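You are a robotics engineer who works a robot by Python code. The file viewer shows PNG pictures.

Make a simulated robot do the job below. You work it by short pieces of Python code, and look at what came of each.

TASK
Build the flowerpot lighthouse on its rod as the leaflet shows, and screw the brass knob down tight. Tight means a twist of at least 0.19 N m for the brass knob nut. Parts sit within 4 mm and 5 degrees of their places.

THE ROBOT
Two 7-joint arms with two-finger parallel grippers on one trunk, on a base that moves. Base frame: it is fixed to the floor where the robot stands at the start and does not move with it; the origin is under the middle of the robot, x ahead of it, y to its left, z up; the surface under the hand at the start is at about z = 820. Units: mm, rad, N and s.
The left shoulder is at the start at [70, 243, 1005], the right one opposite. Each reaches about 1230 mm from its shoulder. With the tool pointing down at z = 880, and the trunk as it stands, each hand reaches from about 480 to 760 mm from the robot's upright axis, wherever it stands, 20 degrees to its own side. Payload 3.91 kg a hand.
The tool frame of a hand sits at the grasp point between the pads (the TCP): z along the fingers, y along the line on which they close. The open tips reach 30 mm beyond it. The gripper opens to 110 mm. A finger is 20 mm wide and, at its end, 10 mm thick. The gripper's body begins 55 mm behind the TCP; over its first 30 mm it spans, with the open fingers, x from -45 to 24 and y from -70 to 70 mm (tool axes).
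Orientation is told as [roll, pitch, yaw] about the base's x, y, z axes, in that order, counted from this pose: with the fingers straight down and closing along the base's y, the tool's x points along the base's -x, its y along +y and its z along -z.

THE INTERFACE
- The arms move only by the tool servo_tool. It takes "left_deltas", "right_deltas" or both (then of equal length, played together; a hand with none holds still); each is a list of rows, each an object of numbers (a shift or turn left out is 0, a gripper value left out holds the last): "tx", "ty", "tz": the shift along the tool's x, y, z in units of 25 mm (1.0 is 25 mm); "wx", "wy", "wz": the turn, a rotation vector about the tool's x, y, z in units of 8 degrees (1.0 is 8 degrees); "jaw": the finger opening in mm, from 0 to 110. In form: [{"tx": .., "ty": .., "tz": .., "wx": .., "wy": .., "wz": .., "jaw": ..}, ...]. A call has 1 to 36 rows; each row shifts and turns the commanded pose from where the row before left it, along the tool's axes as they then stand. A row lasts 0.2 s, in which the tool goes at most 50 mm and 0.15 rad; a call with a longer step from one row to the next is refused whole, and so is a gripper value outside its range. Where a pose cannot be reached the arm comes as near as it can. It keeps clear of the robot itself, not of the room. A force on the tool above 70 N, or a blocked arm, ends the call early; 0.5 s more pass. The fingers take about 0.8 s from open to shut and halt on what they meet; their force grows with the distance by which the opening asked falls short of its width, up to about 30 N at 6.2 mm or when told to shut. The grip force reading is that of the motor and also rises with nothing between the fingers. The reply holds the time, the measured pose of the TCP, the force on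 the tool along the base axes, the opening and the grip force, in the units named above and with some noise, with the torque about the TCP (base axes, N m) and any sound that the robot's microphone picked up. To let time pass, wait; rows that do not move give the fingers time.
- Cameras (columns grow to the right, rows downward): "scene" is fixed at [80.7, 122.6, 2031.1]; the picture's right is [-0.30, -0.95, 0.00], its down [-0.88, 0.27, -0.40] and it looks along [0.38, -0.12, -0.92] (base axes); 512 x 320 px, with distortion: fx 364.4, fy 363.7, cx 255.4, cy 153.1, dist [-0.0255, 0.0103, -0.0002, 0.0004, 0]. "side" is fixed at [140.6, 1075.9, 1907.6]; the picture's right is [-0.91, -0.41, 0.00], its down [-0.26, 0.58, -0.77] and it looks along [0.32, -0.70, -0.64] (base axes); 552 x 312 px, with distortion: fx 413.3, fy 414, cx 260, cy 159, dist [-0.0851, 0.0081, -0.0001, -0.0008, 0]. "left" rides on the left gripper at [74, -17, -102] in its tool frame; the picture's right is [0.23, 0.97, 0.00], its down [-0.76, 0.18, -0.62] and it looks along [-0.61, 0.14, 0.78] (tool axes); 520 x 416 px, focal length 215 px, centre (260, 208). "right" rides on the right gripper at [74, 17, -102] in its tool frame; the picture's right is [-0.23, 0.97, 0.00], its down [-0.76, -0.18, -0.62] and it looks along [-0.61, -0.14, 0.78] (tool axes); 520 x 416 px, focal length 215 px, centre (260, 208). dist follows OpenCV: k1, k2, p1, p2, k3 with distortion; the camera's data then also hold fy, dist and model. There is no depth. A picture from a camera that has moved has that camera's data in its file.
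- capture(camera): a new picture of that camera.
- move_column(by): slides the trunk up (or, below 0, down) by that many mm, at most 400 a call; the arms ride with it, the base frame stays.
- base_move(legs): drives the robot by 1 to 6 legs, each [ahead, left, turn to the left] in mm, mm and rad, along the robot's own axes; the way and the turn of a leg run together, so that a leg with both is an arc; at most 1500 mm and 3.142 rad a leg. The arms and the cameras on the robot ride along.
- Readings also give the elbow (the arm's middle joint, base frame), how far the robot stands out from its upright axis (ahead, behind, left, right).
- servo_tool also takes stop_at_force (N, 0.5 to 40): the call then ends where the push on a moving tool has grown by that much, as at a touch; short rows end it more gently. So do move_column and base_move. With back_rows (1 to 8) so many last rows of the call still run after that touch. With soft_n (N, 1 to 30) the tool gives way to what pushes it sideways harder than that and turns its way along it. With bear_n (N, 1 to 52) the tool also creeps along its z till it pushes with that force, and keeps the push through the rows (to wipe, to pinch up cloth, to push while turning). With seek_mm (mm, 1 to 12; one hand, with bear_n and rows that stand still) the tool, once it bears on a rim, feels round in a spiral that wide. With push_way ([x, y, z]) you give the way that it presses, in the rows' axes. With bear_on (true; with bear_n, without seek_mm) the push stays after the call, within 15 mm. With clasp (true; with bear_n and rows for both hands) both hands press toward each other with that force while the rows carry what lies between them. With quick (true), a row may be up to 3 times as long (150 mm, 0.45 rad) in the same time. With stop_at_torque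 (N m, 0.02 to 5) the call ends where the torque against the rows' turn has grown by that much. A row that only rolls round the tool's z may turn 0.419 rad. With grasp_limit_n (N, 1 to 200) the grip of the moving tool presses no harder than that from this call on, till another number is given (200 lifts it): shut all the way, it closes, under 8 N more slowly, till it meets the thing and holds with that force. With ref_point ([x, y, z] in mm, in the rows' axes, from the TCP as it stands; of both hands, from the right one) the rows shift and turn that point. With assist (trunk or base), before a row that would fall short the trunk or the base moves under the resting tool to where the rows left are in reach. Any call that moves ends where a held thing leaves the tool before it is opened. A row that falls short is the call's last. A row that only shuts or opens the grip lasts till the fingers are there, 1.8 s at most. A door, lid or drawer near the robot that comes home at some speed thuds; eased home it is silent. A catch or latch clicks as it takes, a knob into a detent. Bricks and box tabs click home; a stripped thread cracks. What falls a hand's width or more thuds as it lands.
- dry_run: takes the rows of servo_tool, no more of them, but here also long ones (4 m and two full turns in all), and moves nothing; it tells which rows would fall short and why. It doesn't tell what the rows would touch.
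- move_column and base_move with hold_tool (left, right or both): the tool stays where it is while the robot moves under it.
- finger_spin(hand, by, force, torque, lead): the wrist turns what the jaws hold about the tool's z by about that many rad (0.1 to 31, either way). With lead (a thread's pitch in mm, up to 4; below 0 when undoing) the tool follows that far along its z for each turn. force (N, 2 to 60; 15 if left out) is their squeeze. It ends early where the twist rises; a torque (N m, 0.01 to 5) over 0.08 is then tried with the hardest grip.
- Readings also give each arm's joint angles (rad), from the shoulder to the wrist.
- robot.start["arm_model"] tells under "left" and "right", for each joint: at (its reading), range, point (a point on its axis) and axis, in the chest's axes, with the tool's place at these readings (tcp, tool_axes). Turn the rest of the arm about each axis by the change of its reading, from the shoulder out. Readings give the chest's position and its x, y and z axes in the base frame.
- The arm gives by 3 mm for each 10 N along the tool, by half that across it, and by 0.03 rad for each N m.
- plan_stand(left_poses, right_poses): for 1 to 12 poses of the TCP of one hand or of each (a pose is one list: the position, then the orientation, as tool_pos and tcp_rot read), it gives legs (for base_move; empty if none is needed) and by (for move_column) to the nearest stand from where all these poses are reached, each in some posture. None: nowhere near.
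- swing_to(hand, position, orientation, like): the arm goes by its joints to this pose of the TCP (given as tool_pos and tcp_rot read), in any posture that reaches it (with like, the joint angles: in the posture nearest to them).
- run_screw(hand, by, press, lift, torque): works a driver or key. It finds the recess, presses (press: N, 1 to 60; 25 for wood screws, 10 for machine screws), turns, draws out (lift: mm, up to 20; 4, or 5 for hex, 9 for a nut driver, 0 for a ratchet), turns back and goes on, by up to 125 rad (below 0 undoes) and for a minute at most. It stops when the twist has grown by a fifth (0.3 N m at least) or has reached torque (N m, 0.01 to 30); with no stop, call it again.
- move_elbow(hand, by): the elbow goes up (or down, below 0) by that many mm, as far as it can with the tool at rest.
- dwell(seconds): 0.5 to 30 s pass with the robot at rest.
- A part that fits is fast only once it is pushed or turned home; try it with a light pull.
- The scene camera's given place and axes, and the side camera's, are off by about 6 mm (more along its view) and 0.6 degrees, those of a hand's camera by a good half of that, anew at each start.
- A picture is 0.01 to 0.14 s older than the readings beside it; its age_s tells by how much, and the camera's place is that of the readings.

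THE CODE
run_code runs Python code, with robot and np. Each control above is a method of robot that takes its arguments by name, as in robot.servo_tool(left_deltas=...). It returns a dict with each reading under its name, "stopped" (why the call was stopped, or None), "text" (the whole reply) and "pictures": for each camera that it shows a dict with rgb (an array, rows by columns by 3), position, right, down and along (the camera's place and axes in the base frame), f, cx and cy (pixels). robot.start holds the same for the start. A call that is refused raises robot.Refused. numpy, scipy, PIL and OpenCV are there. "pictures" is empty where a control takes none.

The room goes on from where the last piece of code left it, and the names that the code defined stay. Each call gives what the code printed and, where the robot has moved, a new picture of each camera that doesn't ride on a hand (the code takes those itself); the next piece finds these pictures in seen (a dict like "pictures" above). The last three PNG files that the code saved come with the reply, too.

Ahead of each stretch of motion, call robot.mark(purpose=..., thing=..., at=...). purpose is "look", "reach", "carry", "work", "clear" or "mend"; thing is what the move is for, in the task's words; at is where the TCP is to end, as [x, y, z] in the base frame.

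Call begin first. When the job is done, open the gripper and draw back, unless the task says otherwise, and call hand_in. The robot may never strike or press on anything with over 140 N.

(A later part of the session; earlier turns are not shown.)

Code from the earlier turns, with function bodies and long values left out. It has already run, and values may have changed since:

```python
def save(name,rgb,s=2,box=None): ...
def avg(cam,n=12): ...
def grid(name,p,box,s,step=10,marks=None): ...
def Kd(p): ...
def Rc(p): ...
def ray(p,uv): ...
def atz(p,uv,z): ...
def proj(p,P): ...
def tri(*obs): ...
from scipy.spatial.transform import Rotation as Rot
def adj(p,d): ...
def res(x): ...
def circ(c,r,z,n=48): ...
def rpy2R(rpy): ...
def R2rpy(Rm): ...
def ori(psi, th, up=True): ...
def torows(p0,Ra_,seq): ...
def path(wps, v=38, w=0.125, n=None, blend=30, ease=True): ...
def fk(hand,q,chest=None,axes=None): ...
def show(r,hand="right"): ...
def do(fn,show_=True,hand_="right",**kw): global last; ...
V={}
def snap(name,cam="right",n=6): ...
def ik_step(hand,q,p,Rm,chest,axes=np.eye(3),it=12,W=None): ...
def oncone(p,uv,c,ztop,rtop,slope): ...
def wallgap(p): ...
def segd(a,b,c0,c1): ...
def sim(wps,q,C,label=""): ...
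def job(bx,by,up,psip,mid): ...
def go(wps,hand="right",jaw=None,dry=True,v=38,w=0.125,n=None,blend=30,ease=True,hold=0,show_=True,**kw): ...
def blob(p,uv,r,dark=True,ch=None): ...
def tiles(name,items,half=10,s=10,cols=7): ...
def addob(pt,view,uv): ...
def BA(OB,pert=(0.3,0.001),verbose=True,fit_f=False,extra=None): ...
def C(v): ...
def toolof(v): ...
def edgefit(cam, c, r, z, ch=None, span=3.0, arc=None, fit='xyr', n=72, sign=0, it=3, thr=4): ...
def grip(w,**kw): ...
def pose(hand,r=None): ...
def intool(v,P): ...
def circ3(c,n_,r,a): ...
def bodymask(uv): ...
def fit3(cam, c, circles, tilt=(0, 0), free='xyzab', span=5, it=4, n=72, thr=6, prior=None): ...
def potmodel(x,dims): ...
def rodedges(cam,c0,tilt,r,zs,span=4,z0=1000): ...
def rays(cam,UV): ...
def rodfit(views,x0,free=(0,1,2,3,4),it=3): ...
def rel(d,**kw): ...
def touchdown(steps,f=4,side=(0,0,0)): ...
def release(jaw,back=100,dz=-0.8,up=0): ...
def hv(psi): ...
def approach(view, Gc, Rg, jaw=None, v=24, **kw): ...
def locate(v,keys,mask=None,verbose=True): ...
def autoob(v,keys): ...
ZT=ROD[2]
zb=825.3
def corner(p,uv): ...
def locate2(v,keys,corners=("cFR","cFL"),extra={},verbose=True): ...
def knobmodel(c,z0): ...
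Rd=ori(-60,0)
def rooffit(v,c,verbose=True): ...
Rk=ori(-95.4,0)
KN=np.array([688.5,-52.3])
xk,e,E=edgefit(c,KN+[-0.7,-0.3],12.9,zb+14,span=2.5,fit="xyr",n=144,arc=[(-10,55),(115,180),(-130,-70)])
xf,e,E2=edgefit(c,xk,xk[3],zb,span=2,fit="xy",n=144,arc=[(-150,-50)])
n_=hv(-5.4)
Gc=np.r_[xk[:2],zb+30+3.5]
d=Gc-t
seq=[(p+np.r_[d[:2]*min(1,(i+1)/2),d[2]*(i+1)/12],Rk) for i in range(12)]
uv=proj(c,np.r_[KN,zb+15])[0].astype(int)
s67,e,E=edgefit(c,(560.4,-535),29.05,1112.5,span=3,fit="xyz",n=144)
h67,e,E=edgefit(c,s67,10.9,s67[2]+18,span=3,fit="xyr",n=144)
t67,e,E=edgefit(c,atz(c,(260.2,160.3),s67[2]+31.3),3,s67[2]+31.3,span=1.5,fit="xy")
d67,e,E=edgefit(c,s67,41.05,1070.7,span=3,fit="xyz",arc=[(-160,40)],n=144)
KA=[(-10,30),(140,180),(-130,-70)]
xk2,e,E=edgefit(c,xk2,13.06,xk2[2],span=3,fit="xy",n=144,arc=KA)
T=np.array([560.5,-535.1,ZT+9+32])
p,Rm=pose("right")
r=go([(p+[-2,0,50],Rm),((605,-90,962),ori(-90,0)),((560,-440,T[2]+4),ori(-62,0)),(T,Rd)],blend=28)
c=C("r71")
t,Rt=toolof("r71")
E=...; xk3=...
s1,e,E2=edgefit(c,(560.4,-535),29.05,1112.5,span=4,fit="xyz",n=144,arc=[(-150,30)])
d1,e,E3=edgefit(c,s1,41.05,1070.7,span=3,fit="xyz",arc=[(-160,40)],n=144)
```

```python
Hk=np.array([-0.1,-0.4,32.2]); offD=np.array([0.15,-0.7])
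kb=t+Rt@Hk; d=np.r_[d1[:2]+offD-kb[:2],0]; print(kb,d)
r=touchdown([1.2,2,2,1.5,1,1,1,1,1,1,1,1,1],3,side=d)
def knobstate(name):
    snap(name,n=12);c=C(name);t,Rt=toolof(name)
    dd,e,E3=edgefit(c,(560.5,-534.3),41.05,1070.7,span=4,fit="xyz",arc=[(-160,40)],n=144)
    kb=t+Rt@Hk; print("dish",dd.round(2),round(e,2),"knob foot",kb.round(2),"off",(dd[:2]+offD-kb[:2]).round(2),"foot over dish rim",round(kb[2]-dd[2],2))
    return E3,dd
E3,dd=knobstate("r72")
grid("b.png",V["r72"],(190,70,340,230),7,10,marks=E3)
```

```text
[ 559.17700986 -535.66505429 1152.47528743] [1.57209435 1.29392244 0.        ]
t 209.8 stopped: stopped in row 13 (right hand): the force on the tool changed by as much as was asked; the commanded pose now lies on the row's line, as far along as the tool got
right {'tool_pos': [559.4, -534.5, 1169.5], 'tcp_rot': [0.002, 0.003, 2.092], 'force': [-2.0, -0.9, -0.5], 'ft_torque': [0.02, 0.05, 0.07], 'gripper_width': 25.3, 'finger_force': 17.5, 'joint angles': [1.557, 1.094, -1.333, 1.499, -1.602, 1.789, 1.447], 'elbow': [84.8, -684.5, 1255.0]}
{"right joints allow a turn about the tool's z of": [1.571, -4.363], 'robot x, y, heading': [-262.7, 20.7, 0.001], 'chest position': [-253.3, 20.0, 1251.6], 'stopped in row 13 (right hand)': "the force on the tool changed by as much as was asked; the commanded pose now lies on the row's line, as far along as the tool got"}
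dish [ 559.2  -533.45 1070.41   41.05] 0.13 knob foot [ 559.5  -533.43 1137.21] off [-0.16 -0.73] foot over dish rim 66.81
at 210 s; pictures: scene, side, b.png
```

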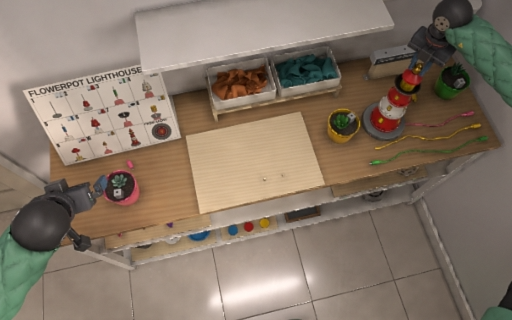

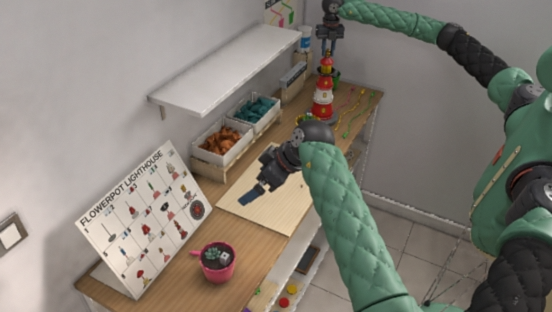

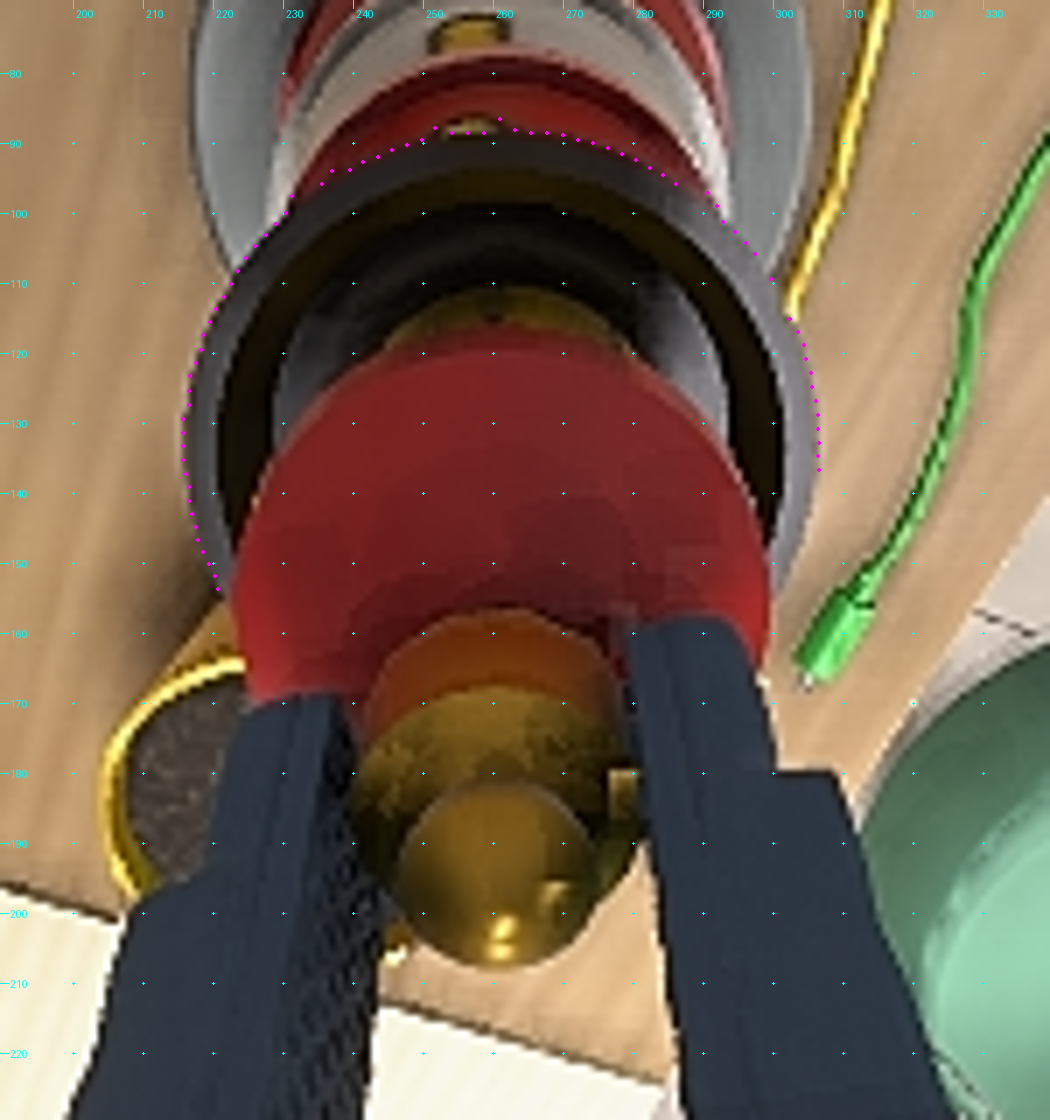

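```python
r=do("dwell",seconds=0.8)
print(r["text"])
```

```text
t 210.7 stopped: None
right {'tool_pos': [559.4, -534.5, 1169.5], 'tcp_rot': [0.002, 0.003, 2.092], 'force': [-1.8, -0.6, -1.2], 'mean force': [-2.19, -0.44, -0.82], 'ft_torque': [0.0, 0.05, 0.04], 'gripper_width': 25.3, 'finger_force': 18.1, 'joint angles': [1.557, 1.094, -1.333, 1.499, -1.602, 1.789, 1.447], 'elbow': [84.8, -684.5, 1255.0]}
{'robot x, y, heading': [-262.7, 20.7, 0.001], 'chest position': [-253.3, 20.0, 1251.6]}
clock: 210.7
left_tool_pos: [439.4, 427.5, 1260.5]
left_tcp_rot: [-0.005, -0.661, -0.002]
left_force: [-0.3, -0.3, -0.3]
left_mean force: [0.32, 0.18, -0.17]
left_ft_torque: [0.03, 0.02, 0.03]
left_gripper_width: 110.0
left_finger_force: 0.1
left_joint angles: [1.703, 1.318, -1.368, 2.164, 1.285, -1.382, 0.862]
left_elbow: [-21.3, 776.9, 1282.5]
right_tool_pos: [559.4, -534.5, 1169.5]
right_tcp_rot: [0.002, 0.003, 2.092]
right_force: [-1.8, -0.6, -1.2]
right_mean force: [-2.19, -0.44, -0.82]
right_ft_torque: [0.0, 0.05, 0.04]
right_gripper_width: 25.3
right_finger_force: 18.1
right_joint angles: [1.557, 1.094, -1.333, 1.499, -1.602, 1.789, 1.447]
right_elbow: [84.8, -684.5, 1255.0]
trunk travel left (down, up): [-697.0, 243.0]
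robot x, y, heading: [-262.7, 20.7, 0.001]
stands out: [884.0, 270.0, 843.0, 790.0]
chest position: [-253.3, 20.0, 1251.6]
chest axes: [[1.0, -0.0026, -0.0079], [0.0026, 1.0, 0.0004], [0.0079, -0.0004, 1.0]]
at 211 s; pictures: scene, side
```

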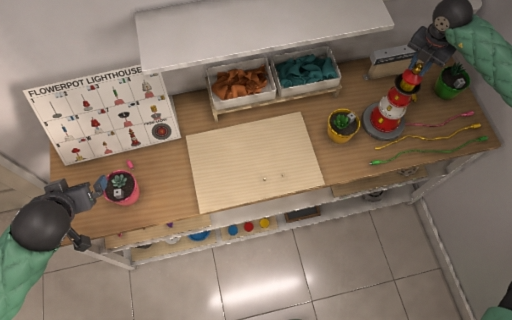

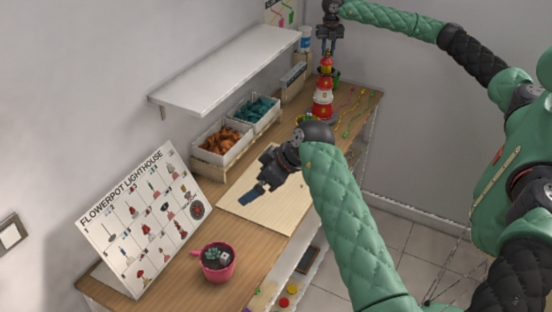

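```python
import inspect
robot.mark(purpose="work",thing="brass knob",at=[559,-535,1163])
r=touchdown([0.5,0.5,0.5,0.5,0.5,0.5,0.5,0.5],3,side=(-0.4,-0.2,0))
print(r["text"][:400])
r=do("dwell",seconds=0.6)
E,dd=knobstate("r73")
```

```text
t 211.9 stopped: stopped in row 4 (right hand): the force on the tool changed by as much as was asked; the commanded pose now lies on the row's line, as far along as the tool got
right {'tool_pos': [560.4, -533.2, 1168.1], 'tcp_rot': [0.0, 0.005, 2.092], 'force': [0.6, -0.5, -2.0], 'ft_torque': [0.0, -0.02, 0.01], 'gripper_width': 25.3, 'finger_force': 17.5, 'joint angles': [1.555, 1.098, -1.333, 1.503, -1.602, 1.785, 1.447], 'elbow': [84.8, -687.0, 1256.0]}
{"right joints allow a turn about the tool's z of": [1.571, -4.363], 'robot x, y, heading': [-262.6, 20.7, 0.003], 'chest position': [-252.8, 19.9, 1251.6], 'stopped in row 4 (right hand)': "the force on the tool changed by as much as was asked; the commanded pose now lies on the row's line, as far along as the tool got"}
clock: 211.9
left_tool_pos: [439.5, 427.5, 1260.4]
left_tcp_rot: [-0.005, -0.661, -0.002]
left_force: [0.0, -0.3, 0.0]
left_ft_torque: [-0.03, -0.01, 0.03]
left_gripper_width: 110.0
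left_finger_force: 0.1
left_joint angles: [1.705, 1.318, -1.368, 2.164, 1.285, -1.384, 0.862]
left_elbow: [-21.3, 776.9, 1282.5]
right_tool_pos: [560.4, -533.2, 1168.1]
right_tcp_rot: [0.0, 0.005, 2.092]
right_force: [
t 212.5 stopped: None
right {'tool_pos': [560.4, -533.2, 1168.1], 'tcp_rot': [0.0, 0.003, 2.092], 'force': [-0.5, -0.6, -1.4], 'mean force': [-0.48, -0.16, -1.52], 'ft_torque': [0.03, 0.0, -0.04], 'gripper_width': 25.3, 'finger_force': 17.8, 'joint angles': [1.555, 1.096, -1.333, 1.501, -1.602, 1.787, 1.447], 'elbow': [84.8, -687.0, 1256.0]}
{'robot x, y, heading': [-262.7, 20.7, 0.001], 'chest position': [-253.2, 20.1, 1251.6]}
dish [ 560.31 -534.93 1069.96   41.05] 0.11 knob foot [ 560.35 -535.04 1135.57] off [ 0.11 -0.59] foot over dish rim 65.61
at 212 s; pictures: scene, side
```

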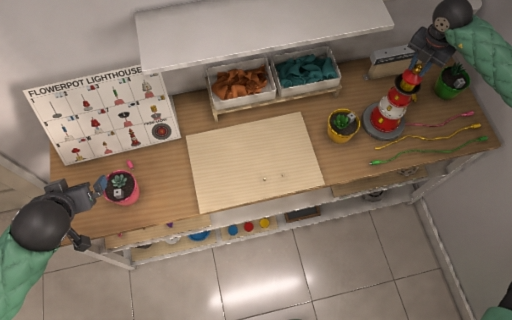

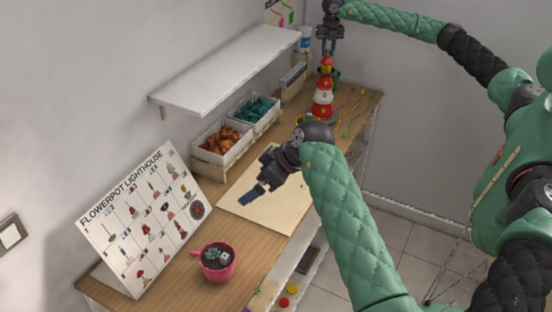

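```python
r=touchdown([0.7]*9,3.5,side=(0,0,0))
r=do("dwell",seconds=0.6)
E,dd=knobstate("r74")
```

```text
t 213.9 stopped: stopped in row 5 (right hand): the force on the tool changed by as much as was asked; the commanded pose now lies on the row's line, as far along as the tool got
right {'tool_pos': [560.5, -533.2, 1168.1], 'tcp_rot': [0.0, 0.003, 2.092], 'force': [-2.1, 0.6, -1.0], 'ft_torque': [0.01, 0.02, -0.02], 'gripper_width': 25.3, 'finger_force': 17.5, 'joint angles': [1.555, 1.096, -1.333, 1.501, -1.602, 1.787, 1.447], 'elbow': [86.5, -686.9, 1255.3]}
{"right joints allow a turn about the tool's z of": [1.571, -4.363], 'robot x, y, heading': [-262.7, 20.7, 0.001], 'chest position': [-253.3, 20.1, 1251.6], 'stopped in row 5 (right hand)': "the force on the tool changed by as much as was asked; the commanded pose now lies on the row's line, as far along as the tool got"}
t 214.5 stopped: None
right {'tool_pos': [560.5, -533.2, 1168.1], 'tcp_rot': [0.0, 0.003, 2.092], 'force': [-1.4, 0.1, -1.7], 'mean force': [-2.28, 0.02, -1.34], 'ft_torque': [0.04, 0.0, 0.01], 'gripper_width': 25.3, 'finger_force': 17.9, 'joint angles': [1.555, 1.096, -1.333, 1.501, -1.602, 1.787, 1.447], 'elbow': [86.5, -686.9, 1255.3]}
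{'robot x, y, heading': [-262.7, 20.7, 0.003], 'chest position': [-253.3, 20.1, 1251.6]}
dish [ 560.34 -534.94 1069.97   41.05] 0.1 knob foot [ 560.42 -535.04 1135.58] off [ 0.07 -0.6 ] foot over dish rim 65.61
at 214 s; pictures: scene, side
```

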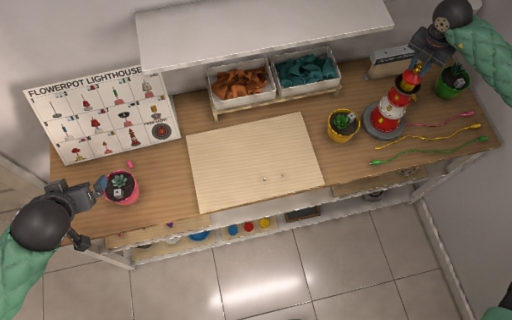

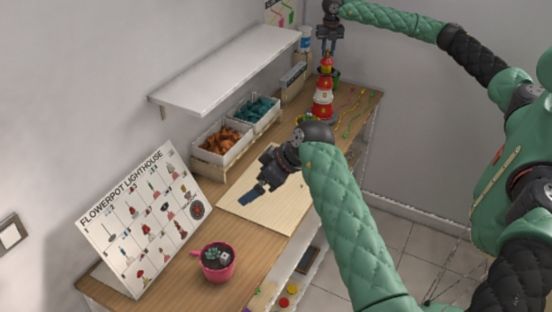

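```python
print(Hk, offD); print(toolof("r74")); print(pose("right"))
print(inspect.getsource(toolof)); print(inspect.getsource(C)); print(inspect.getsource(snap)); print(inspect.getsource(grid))
from PIL import Image
im=V["r74"]
print(type(im), im.keys() if hasattr(im,'keys') else None)
Image.fromarray(np.clip(im["rgb"],0,255).astype(np.uint8)).resize((1040,832),Image.LANCZOS).save("r74.png")
```

```text
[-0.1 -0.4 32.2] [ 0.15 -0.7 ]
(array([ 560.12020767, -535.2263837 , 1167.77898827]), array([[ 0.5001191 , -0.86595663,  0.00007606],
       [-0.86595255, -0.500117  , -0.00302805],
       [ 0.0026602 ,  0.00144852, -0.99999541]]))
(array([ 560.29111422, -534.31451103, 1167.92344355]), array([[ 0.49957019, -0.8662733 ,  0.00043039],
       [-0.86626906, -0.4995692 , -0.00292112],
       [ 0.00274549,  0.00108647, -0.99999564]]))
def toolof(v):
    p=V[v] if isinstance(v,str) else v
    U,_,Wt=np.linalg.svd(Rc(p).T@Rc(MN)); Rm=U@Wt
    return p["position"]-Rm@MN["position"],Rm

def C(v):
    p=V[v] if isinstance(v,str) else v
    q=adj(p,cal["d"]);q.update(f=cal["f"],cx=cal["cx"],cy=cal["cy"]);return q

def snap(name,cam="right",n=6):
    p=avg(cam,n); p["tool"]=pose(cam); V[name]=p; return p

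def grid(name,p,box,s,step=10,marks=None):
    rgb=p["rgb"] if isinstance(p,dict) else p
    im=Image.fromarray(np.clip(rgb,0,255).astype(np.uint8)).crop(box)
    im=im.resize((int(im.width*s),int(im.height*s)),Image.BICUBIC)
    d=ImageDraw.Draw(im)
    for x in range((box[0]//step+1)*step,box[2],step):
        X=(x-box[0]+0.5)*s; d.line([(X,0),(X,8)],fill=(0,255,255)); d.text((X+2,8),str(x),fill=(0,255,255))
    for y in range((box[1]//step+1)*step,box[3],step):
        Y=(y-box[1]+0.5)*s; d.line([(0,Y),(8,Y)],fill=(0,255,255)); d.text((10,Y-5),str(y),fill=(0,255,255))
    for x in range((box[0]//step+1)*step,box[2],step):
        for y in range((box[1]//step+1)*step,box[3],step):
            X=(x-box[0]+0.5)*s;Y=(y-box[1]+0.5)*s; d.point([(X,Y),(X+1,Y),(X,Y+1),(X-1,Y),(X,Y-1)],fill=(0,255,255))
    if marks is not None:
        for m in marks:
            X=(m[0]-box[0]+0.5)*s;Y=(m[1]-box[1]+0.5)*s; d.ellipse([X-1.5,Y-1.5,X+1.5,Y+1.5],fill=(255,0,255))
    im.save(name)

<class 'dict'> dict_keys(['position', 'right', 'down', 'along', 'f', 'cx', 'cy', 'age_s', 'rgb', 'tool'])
at 214 s; pictures: r74.png
```

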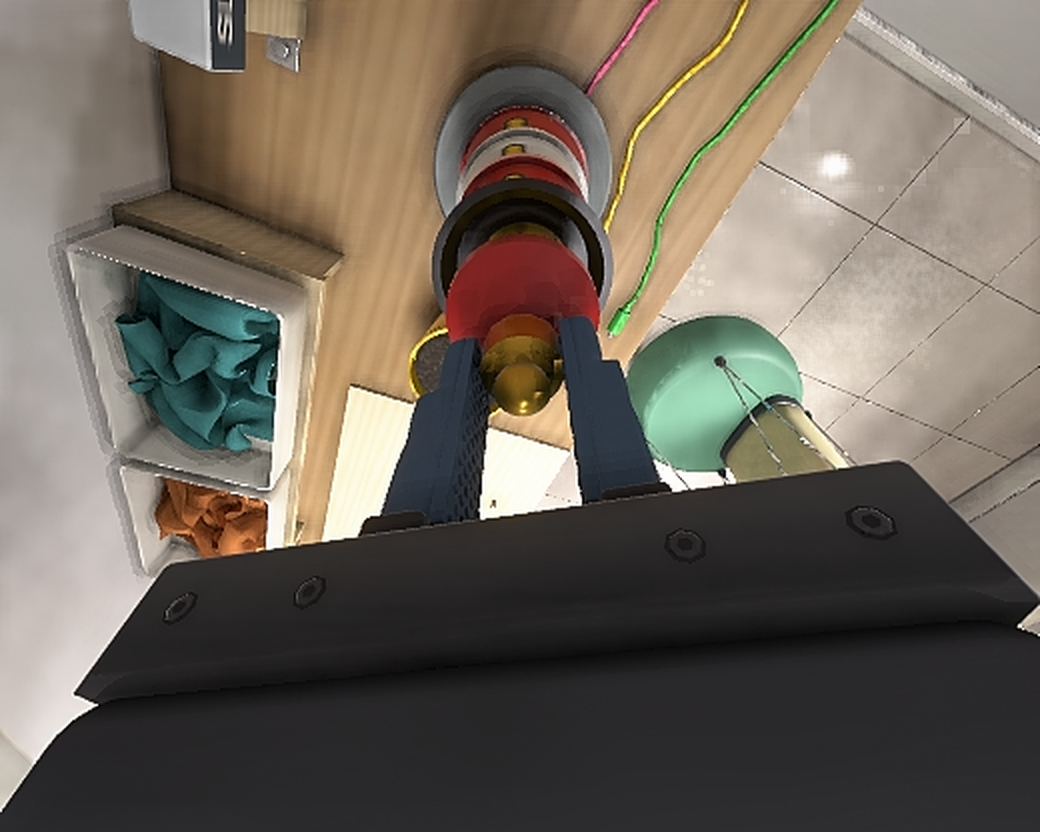

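```python
rows=[{"wz":w} for w in (0.8,1.5,1.8,1.8,1.8,1.5,0.8)]
print(robot.dry_run(right_deltas=rows)["text"][:300])
r=do("servo_tool",right_deltas=rows,bear_n=4,stop_at_torque=0.15,grasp_limit_n=200)
snap("r75",n=8); print(toolof("r75")[0])
Image.fromarray(np.clip(V["r75"]["rgb"],0,255).astype(np.uint8)).resize((1040,832),Image.LANCZOS).save("r75.png")
```

```text
every row is in reach
t 216.4 stopped: None
right {'tool_pos': [560.2, -532.4, 1169.0], 'tcp_rot': [-0.006, -0.003, 0.693], 'force': [4.6, -3.5, 3.0], 'ft_torque': [0.0, -0.07, 0.01], 'gripper_width': 25.3, 'finger_force': 29.1, 'joint angles': [1.522, 1.093, -1.285, 1.501, -1.62, 1.799, 2.845], 'elbow': [87.0, -686.3, 1246.6]}
{"right joints allow a turn about the tool's z of": [0.175, -5.76], 'robot x, y, heading': [-262.7, 20.7, 0.003], 'chest position': [-252.8, 20.0, 1251.6]}
[ 560.97538121 -533.81130293 1167.45564929]
at 216 s; pictures: scene, side, r75.png
```

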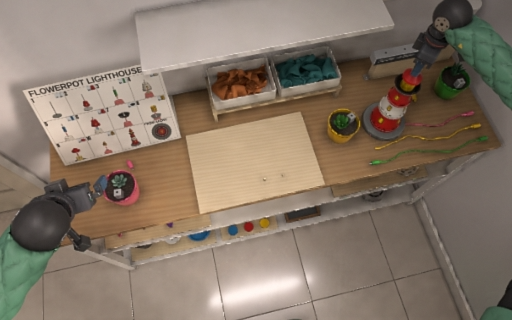

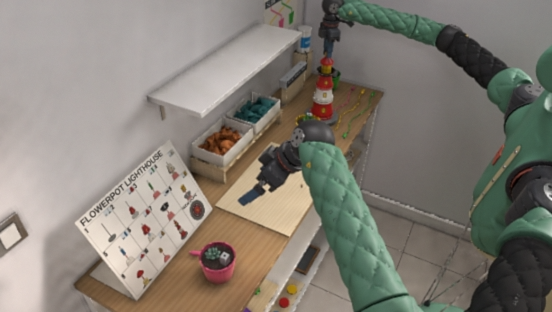

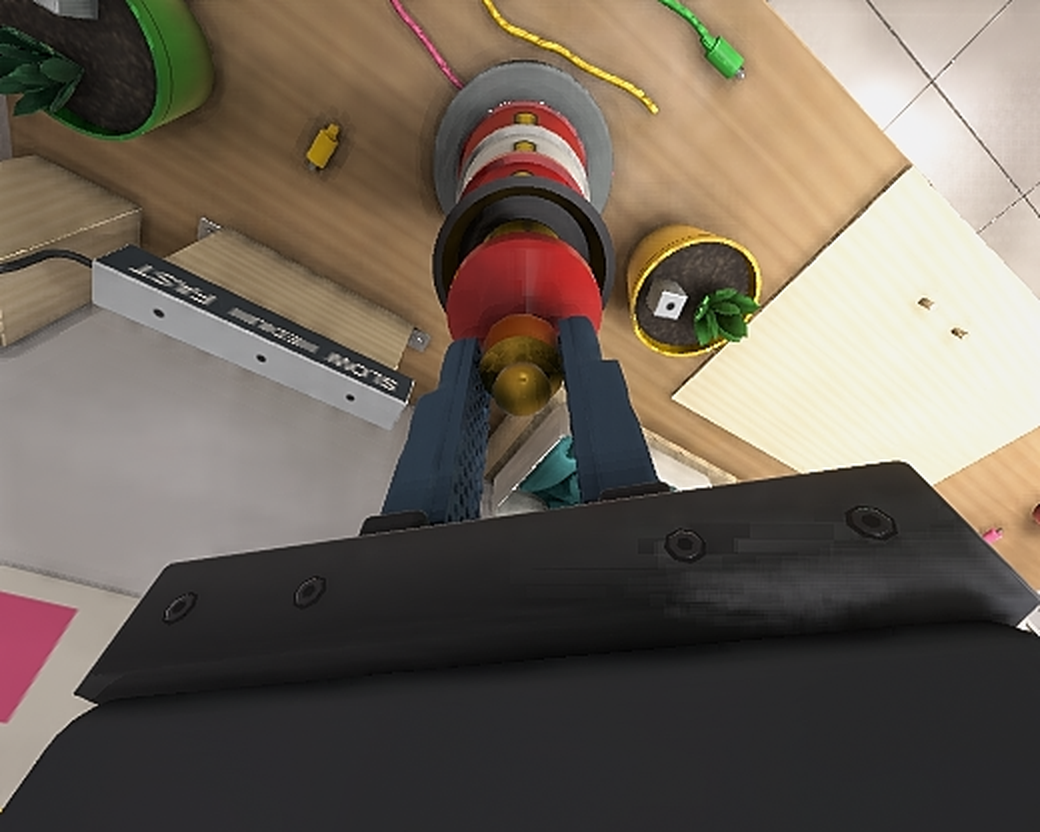

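```python
S0=avg("scene",8); D0=avg("side",8)
r=do("finger_spin",hand="right",by=26,force=15,torque=0.08,lead=1.25)
print(r["text"][:900])
snap("r76",n=8); print(toolof("r76")[0])
Image.fromarray(np.clip(V["r76"]["rgb"],0,255).astype(np.uint8)).resize((1040,832),Image.LANCZOS).save("r76.png")
```

```text
t 282.5 stopped: None
right {'tool_pos': [560.4, -534.6, 1166.0], 'tcp_rot': [-0.002, 0.01, 0.855], 'force': [1.3, 0.2, -1.0], 'mean force': [-0.19, -0.12, -0.26], 'ft_torque': [-0.03, 0.03, -0.06], 'gripper_width': 40.0, 'finger_force': 0.1, 'joint angles': [1.213, 1.0, -0.813, 1.496, -1.826, 1.998, 2.648], 'elbow': [111.0, -663.4, 1163.5]}
{'robot x, y, heading': [-262.7, 20.7, 0.001], 'chest position': [-252.9, 20.3, 1251.6], 'fingers rolled': 18.675, 'strokes': 7}
clock: 282.5
left_tool_pos: [439.5, 427.9, 1260.3]
left_tcp_rot: [-0.005, -0.661, -0.002]
left_force: [0.3, -0.2, -1.7]
left_mean force: [-0.05, 0.01, 0.16]
left_ft_torque: [0.01, -0.03, 0.01]
left_gripper_width: 110.0
left_finger_force: 0.0
left_joint angles: [1.705, 1.318, -1.368, 2.164, 1.285, -1.382, 0.862]
left_elbow: [-20.9, 777.3, 1282.0]
right_tool_pos: [560.4, -534.6, 1166.0]
right_tcp_rot: [-0.002, 0.01, 0.855]
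right_force: [1.3, 0.2, -1.0]
right_mean force: [-0.19, -0.12, -0.26]
right_ft_torque: [-0.03, 0.03, -0.06]
right_gripper_width: 40.0
right_finger_force: 0.1
right_joint angles: [1.213, 1.0, -0.813, 1.496, -1.826, 1.998, 2.648]
right_elbow: [111.0, -663.4, 1163.5]
trunk travel left (down, up): [-697.0, 243.0]
robot x, y, heading: [-262.7, 20.7, 0.001]
stands out: [888.0, 270.0, 843.0, 775.0]
chest position: [-252.9, 20.3, 1251.6]
chest axes: [[1.0, -0.0026, -0.0082], [0.
[ 560.24077335 -535.23311642 1166.00398449]
at 283 s; pictures: scene, side, r76.png
```

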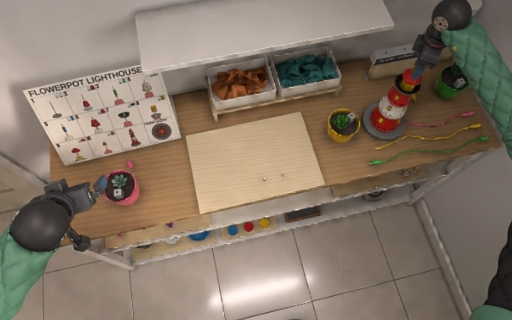

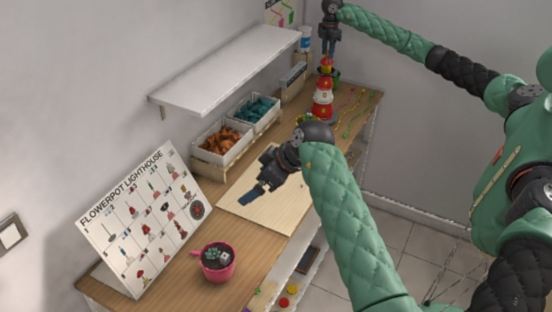

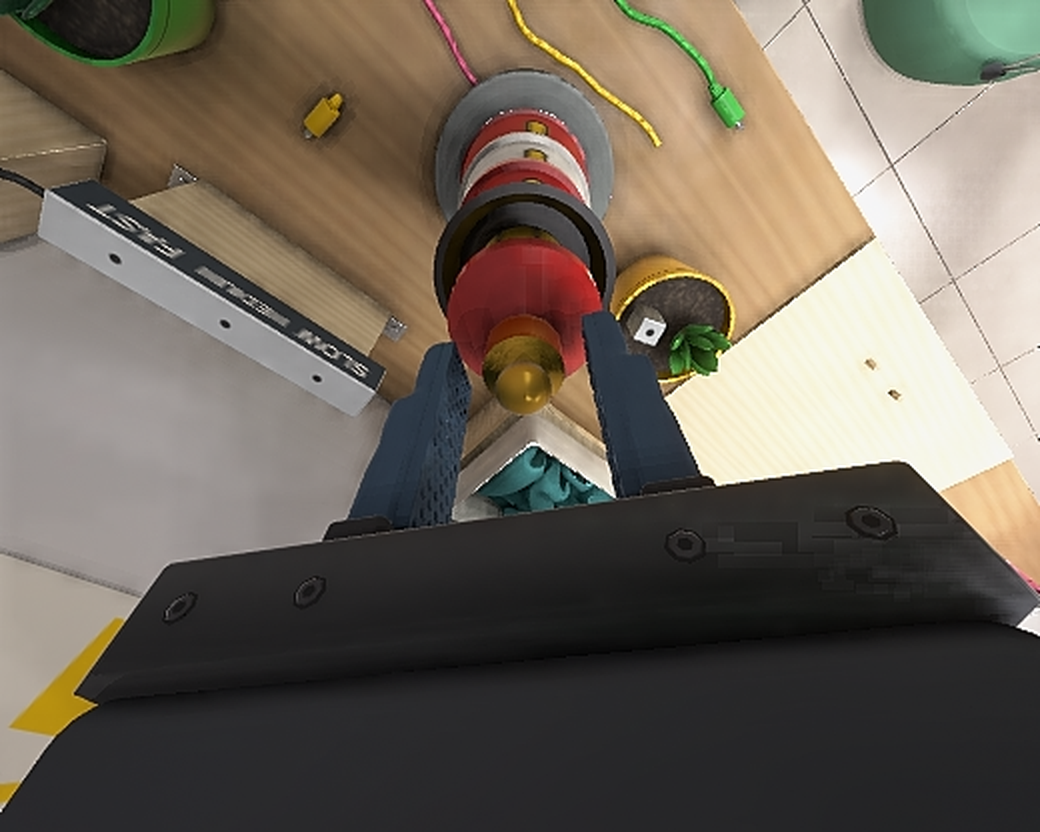

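```python
print(r["text"][850:])
print({k:v for k,v in r.items() if k not in ("text","pictures") and not k.startswith("left") and not k.startswith("right")})
for n in ("r74","r75","r76"):
    grid(n+"z.png",V[n],(205,75,320,220),7,10)
    c=C(n);t,Rt=toolof(n); print(n,t.round(2))
```

```text
1251.6]
chest axes: [[1.0, -0.0026, -0.0082], [0.0026, 1.0, 0.0001], [0.0082, -0.0001, 1.0]]
fingers rolled: 18.675
strokes: 7
{'stopped': None, 'clock': 282.5, 'trunk travel left (down, up)': [-697.0, 243.0], 'robot x, y, heading': [-262.7, 20.7, 0.001], 'stands out': [888.0, 270.0, 843.0, 775.0], 'chest position': [-252.9, 20.3, 1251.6], 'chest axes': [[1.0, -0.0026, -0.0082], [0.0026, 1.0, 0.0001], [0.0082, -0.0001, 1.0]], 'fingers rolled': 18.675, 'strokes': 7}
r74 [ 560.12 -535.23 1167.78]
r75 [ 560.98 -533.81 1167.46]
r76 [ 560.24 -535.23 1166.  ]
at 283 s; pictures: r74z.png, r75z.png, r76z.png
```

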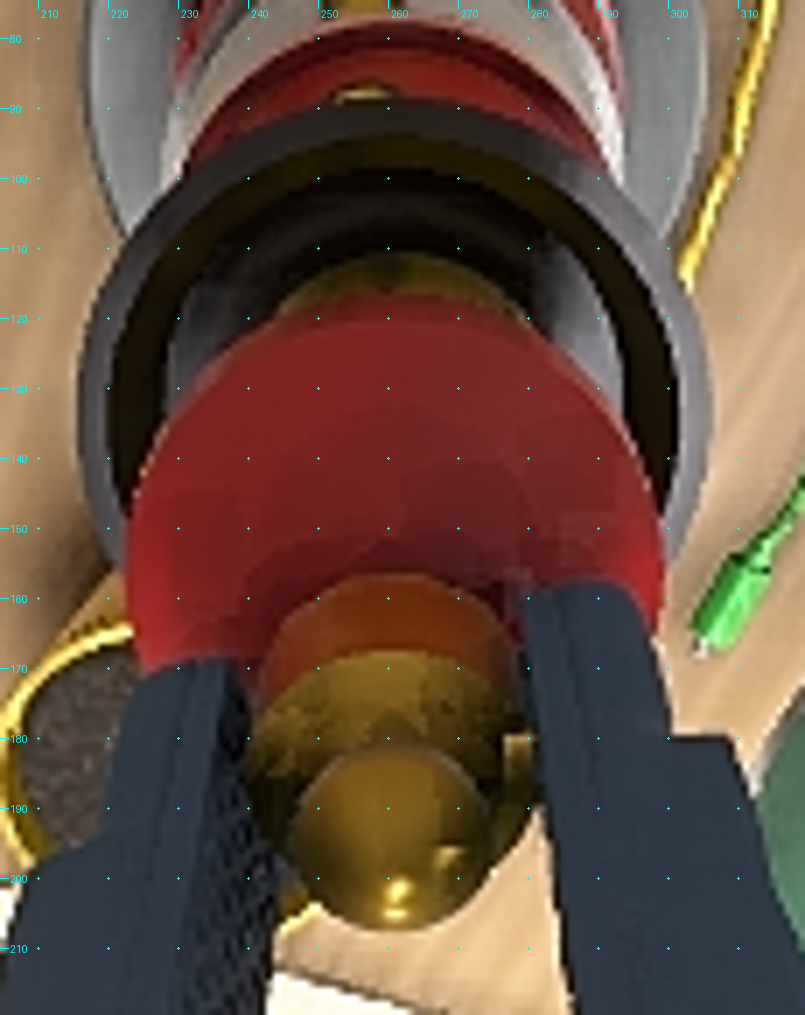

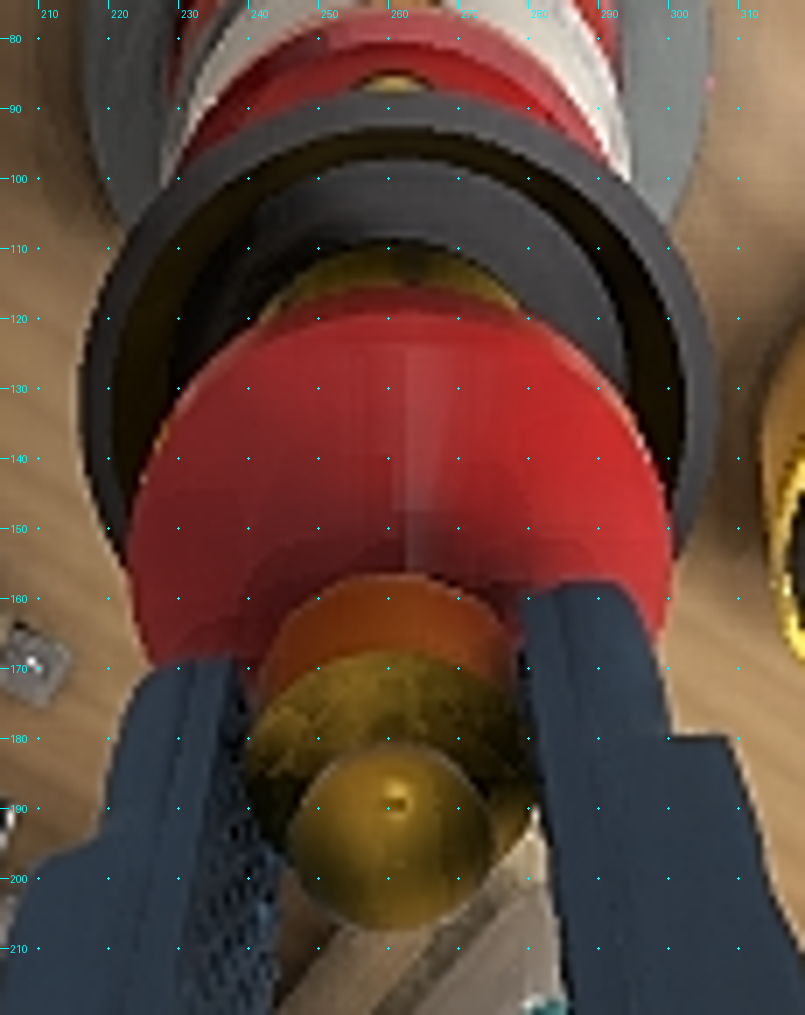

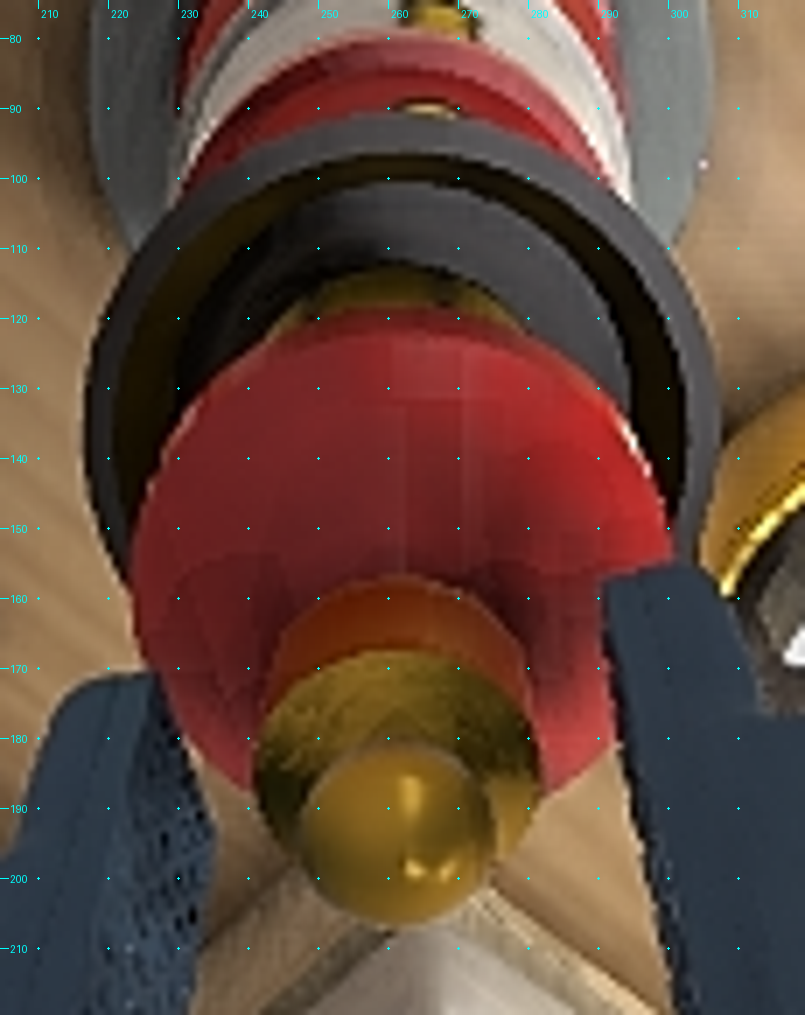

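```python
def stackfit(n,show_=False):
    c=C(n);t,Rt=toolof(n)
    az=np.degrees(np.arctan2(*(c["position"][:2]-np.array([560.3,-535]))[::-1]))
    dd,e,E3=edgefit(c,(560.4,-535),41.05,1070.0,span=4,fit="xyz",arc=[(az-100,az+100)],n=144)
    kz=t[2]-32.2
    k1,e1,E1=edgefit(c,dd[:2]+offD,13,kz+14,span=2.5,fit="z",arc=[(az-60,az+60)],n=72)
    k0,e0,E0=edgefit(c,dd[:2]+offD,13,kz,span=2.5,fit="z",arc=[(az-60,az+60)],n=72)
    k2,e2,E2=edgefit(c,dd[:2]+offD,13,kz+14,span=2.5,fit="xyz",arc=[(az-130,az+130)],n=72)
    print(n,"az",round(az),"dish",dd.round(2),round(e,2),"barrel top",round(k1[2]-dd[2],2),round(e1,2),"foot",round(k0[2]-dd[2],2),round(e0,2),"free",k2.round(2),round(k2[2]-dd[2],2),round(e2,2))
    if show_: grid(n+"z.png",V[n],(205,75,320,220),7,10,marks=np.r_[E3,E0,E2])
    return dd
for n in ("r72","r74","r75","r76"): stackfit(n,n=="r76")
```

```text
r72 az -73 dish [ 559.24 -533.49 1070.49   41.05] 0.14 barrel top 81.93 0.16 foot 67.07 0.3 free [ 559.69 -533.56 1151.59   13.  ] 81.1 0.22
r74 az -73 dish [ 560.33 -534.93 1069.87   41.05] 0.1 barrel top 80.32 0.13 foot 65.63 0.15 free [ 560.78 -535.64 1150.43   13.  ] 80.57 0.21
r75 az -154 dish [ 561.16 -533.94 1069.87   41.05] 0.11 barrel top 79.65 0.18 foot 64.89 0.25 free [ 561.03 -534.38 1149.7    13.  ] 79.83 0.2
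r76 az -143 dish [ 560.84 -534.54 1069.68   41.05] 0.14 barrel top 76.56 0.3 foot 61.75 0.48 free [ 561.05 -534.72 1145.54   13.  ] 75.86 0.13
at 283 s; pictures: r76z.png
```

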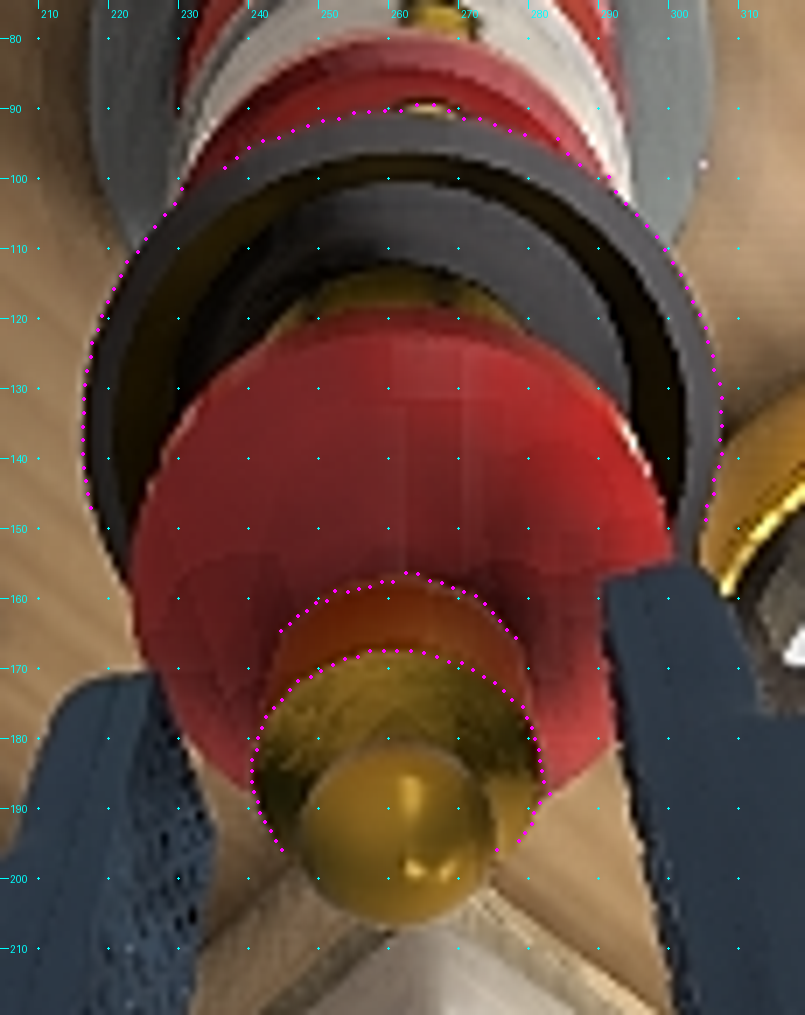

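```python
r=do("finger_spin",hand="right",by=14,force=15,torque=0.08,lead=1.25)
print({k:v for k,v in r.items() if k not in ("text","pictures") and not k.startswith("left") and not k.startswith("right")})
print(r["text"][-500:])
snap("r77",n=10); print(toolof("r77")[0]); stackfit("r77",True)
Image.fromarray(np.clip(V["r77"]["rgb"],0,255).astype(np.uint8)).resize((1040,832),Image.LANCZOS).save("r77.png")
```

```text
t 314.3 stopped: the twist at the wrist rose to the torque asked for
right {'tool_pos': [559.9, -535.1, 1166.1], 'tcp_rot': [0.003, -0.003, -3.031], 'force': [0.2, 0.1, -0.4], 'mean force': [0.27, -0.17, 0.13], 'ft_torque': [0.01, 0.01, 0.02], 'gripper_width': 38.7, 'finger_force': 0.0, 'joint angles': [1.288, 1.035, -0.937, 1.496, -1.759, 1.941, 0.269], 'elbow': [103.3, -673.0, 1188.2]}
{'robot x, y, heading': [-262.7, 20.7, 0.003], 'chest position': [-253.1, 20.2, 1251.6], 'fingers rolled': 4.52, 'strokes': 4}
{'stopped': 'the twist at the wrist rose to the torque asked for', 'clock': 314.3, 'trunk travel left (down, up)': [-697.0, 243.0], 'robot x, y, heading': [-262.7, 20.7, 0.003], 'stands out': [926.0, 270.0, 843.0, 783.0], 'chest position': [-253.1, 20.2, 1251.6], 'chest axes': [[1.0, -0.0026, -0.0081], [0.0026, 1.0, 0.0001], [0.0081, -0.0002, 1.0]], 'fingers rolled': 4.52, 'strokes': 4}
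_gripper_width: 38.7
right_finger_force: 0.0
right_joint angles: [1.288, 1.035, -0.937, 1.496, -1.759, 1.941, 0.269]
right_elbow: [103.3, -673.0, 1188.2]
trunk travel left (down, up): [-697.0, 243.0]
robot x, y, heading: [-262.7, 20.7, 0.003]
stands out: [926.0, 270.0, 843.0, 783.0]
chest position: [-253.1, 20.2, 1251.6]
chest axes: [[1.0, -0.0026, -0.0081], [0.0026, 1.0, 0.0001], [0.0081, -0.0002, 1.0]]
fingers rolled: 4.52
strokes: 4
stopped: the twist at the wrist rose to the torque asked for
[ 559.96452131 -536.29238668 1165.75298767]
r77 az -7 dish [ 558.98 -535.6  1069.26   41.05] 0.1 barrel top 75.65 0.33 foot 62.25 0.29 free [ 558.71 -535.82 1144.09   13.  ] 74.83 0.14
at 314 s; pictures: scene, side, r77z.png, r77.png
```

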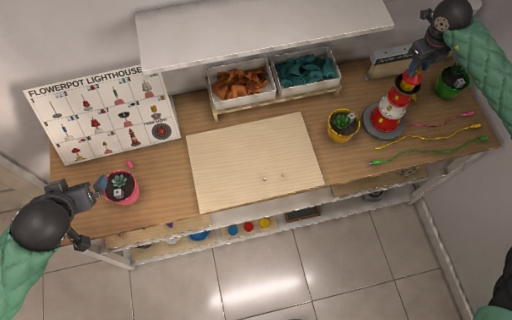

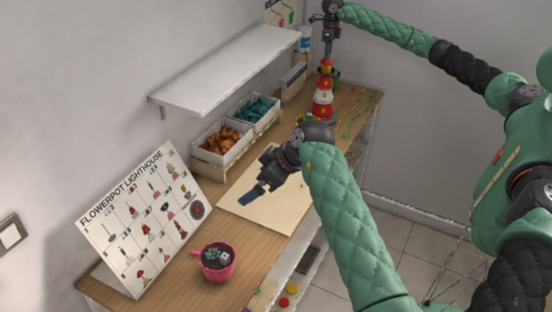

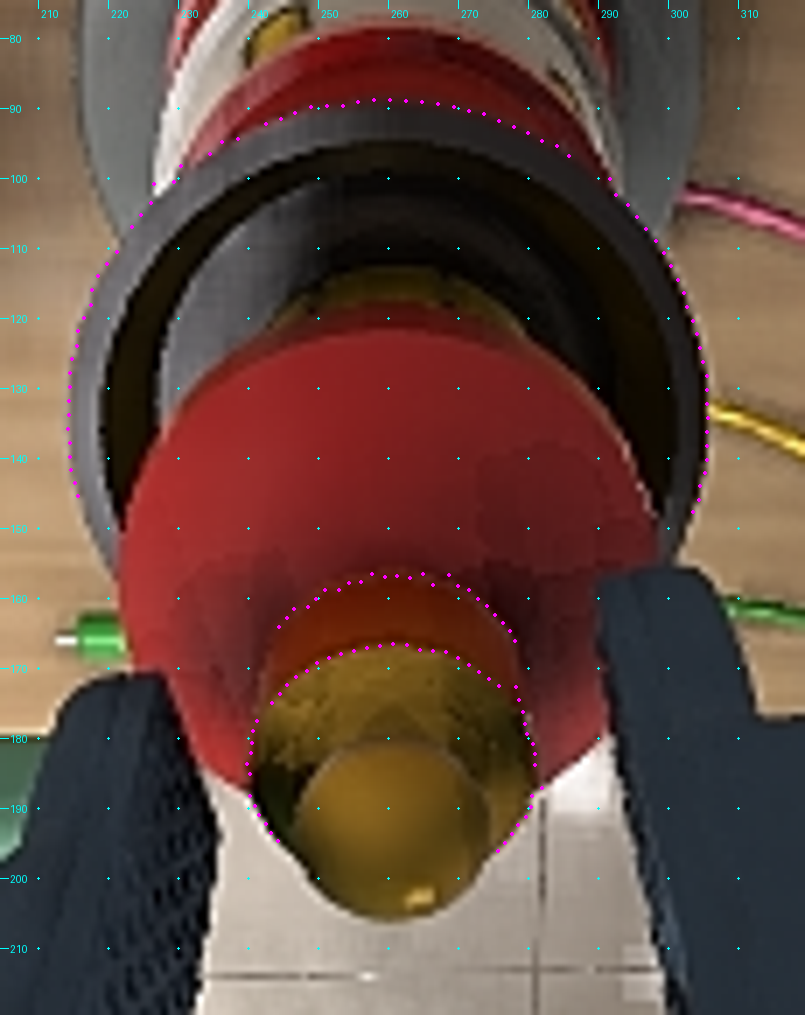

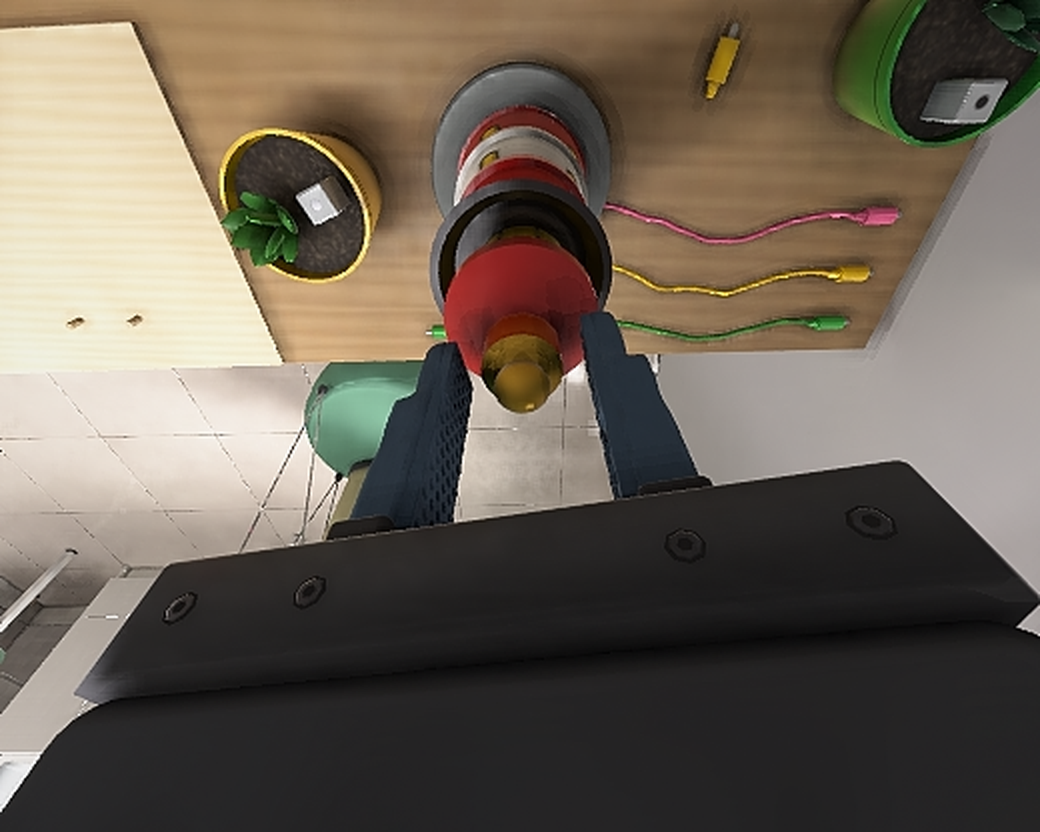

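```python
robot.mark(purpose="work",thing="brass knob",at=[559.5,-536,1163.5])
p0,R0=pose("right")
r=do("servo_tool",right_deltas=[{"tz":0.09,"jaw":30},{"jaw":0},{}],grasp_limit_n=200)
p1,R1=pose("right")
rows=[{"wz":0.22} for i in range(18)]
r=do("servo_tool",right_deltas=rows,bear_n=8,stop_at_torque=0.27)
p2,R2=pose("right"); print("turned",Rot.from_matrix(R1.T@R2).as_rotvec().round(3),p1.round(1),p2.round(1))
print(r["text"][-400:])
snap("r78",n=8); stackfit("r78",True)
Image.fromarray(np.clip(V["r78"]["rgb"],0,255).astype(np.uint8)).resize((1040,832),Image.LANCZOS).save("r78.png")
```

```text
t 315.2 stopped: None
right {'tool_pos': [560.4, -533.5, 1164.7], 'tcp_rot': [0.001, -0.008, -3.033], 'force': [0.4, 0.9, -0.7], 'mean force': [0.84, 0.33, 0.4], 'ft_torque': [-0.02, 0.03, -0.03], 'gripper_width': 24.8, 'finger_force': 30.1, 'joint angles': [1.311, 1.042, -0.974, 1.494, -1.742, 1.925, 0.271], 'elbow': [99.3, -675.3, 1194.6]}
{"right joints allow a turn about the tool's z of": [2.618, -3.142], 'robot x, y, heading': [-262.6, 20.7, 0.003], 'chest position': [-252.7, 19.5, 1250.8]}
t 320.7 stopped: None
right {'tool_pos': [560.1, -533.5, 1164.4], 'tcp_rot': [0.003, 0.003, 2.713], 'force': [1.3, -3.6, 9.7], 'ft_torque': [-0.13, 0.08, 0.17], 'gripper_width': 24.8, 'finger_force': 30.3, 'joint angles': [1.29, 1.038, -0.946, 1.497, -1.759, 1.929, 0.805], 'elbow': [98.2, -676.0, 1188.4]}
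{"right joints allow a turn about the tool's z of": [2.094, -3.84], 'robot x, y, heading': [-262.7, 20.7, 0.003], 'chest position': [-252.8, 21.2, 1250.2]}
turned [0.002 0.01  0.538] [ 560.7 -534.7 1164.7] [ 560.1 -535.1 1164.9]
9, 1.038, -0.946, 1.497, -1.759, 1.929, 0.805]
right_elbow: [98.2, -676.0, 1188.4]
right joints allow a turn about the tool's z of: [2.094, -3.84]
trunk travel left (down, up): [-697.0, 243.0]
robot x, y, heading: [-262.7, 20.7, 0.003]
stands out: [909.0, 270.0, 844.0, 783.0]
chest position: [-252.8, 21.2, 1250.2]
chest axes: [[1.0, -0.0026, -0.0075], [0.0026, 1.0, -0.0003], [0.0075, 0.0002, 1.0]]
r78 az -38 dish [ 559.23 -535.24 1071.29   41.05] 0.11 barrel top 75.57 0.13 foot 61.11 0.23 free [ 559.32 -535.64 1146.47   13.  ] 75.19 0.23
at 321 s; pictures: scene, side, r78z.png, r78.png
```

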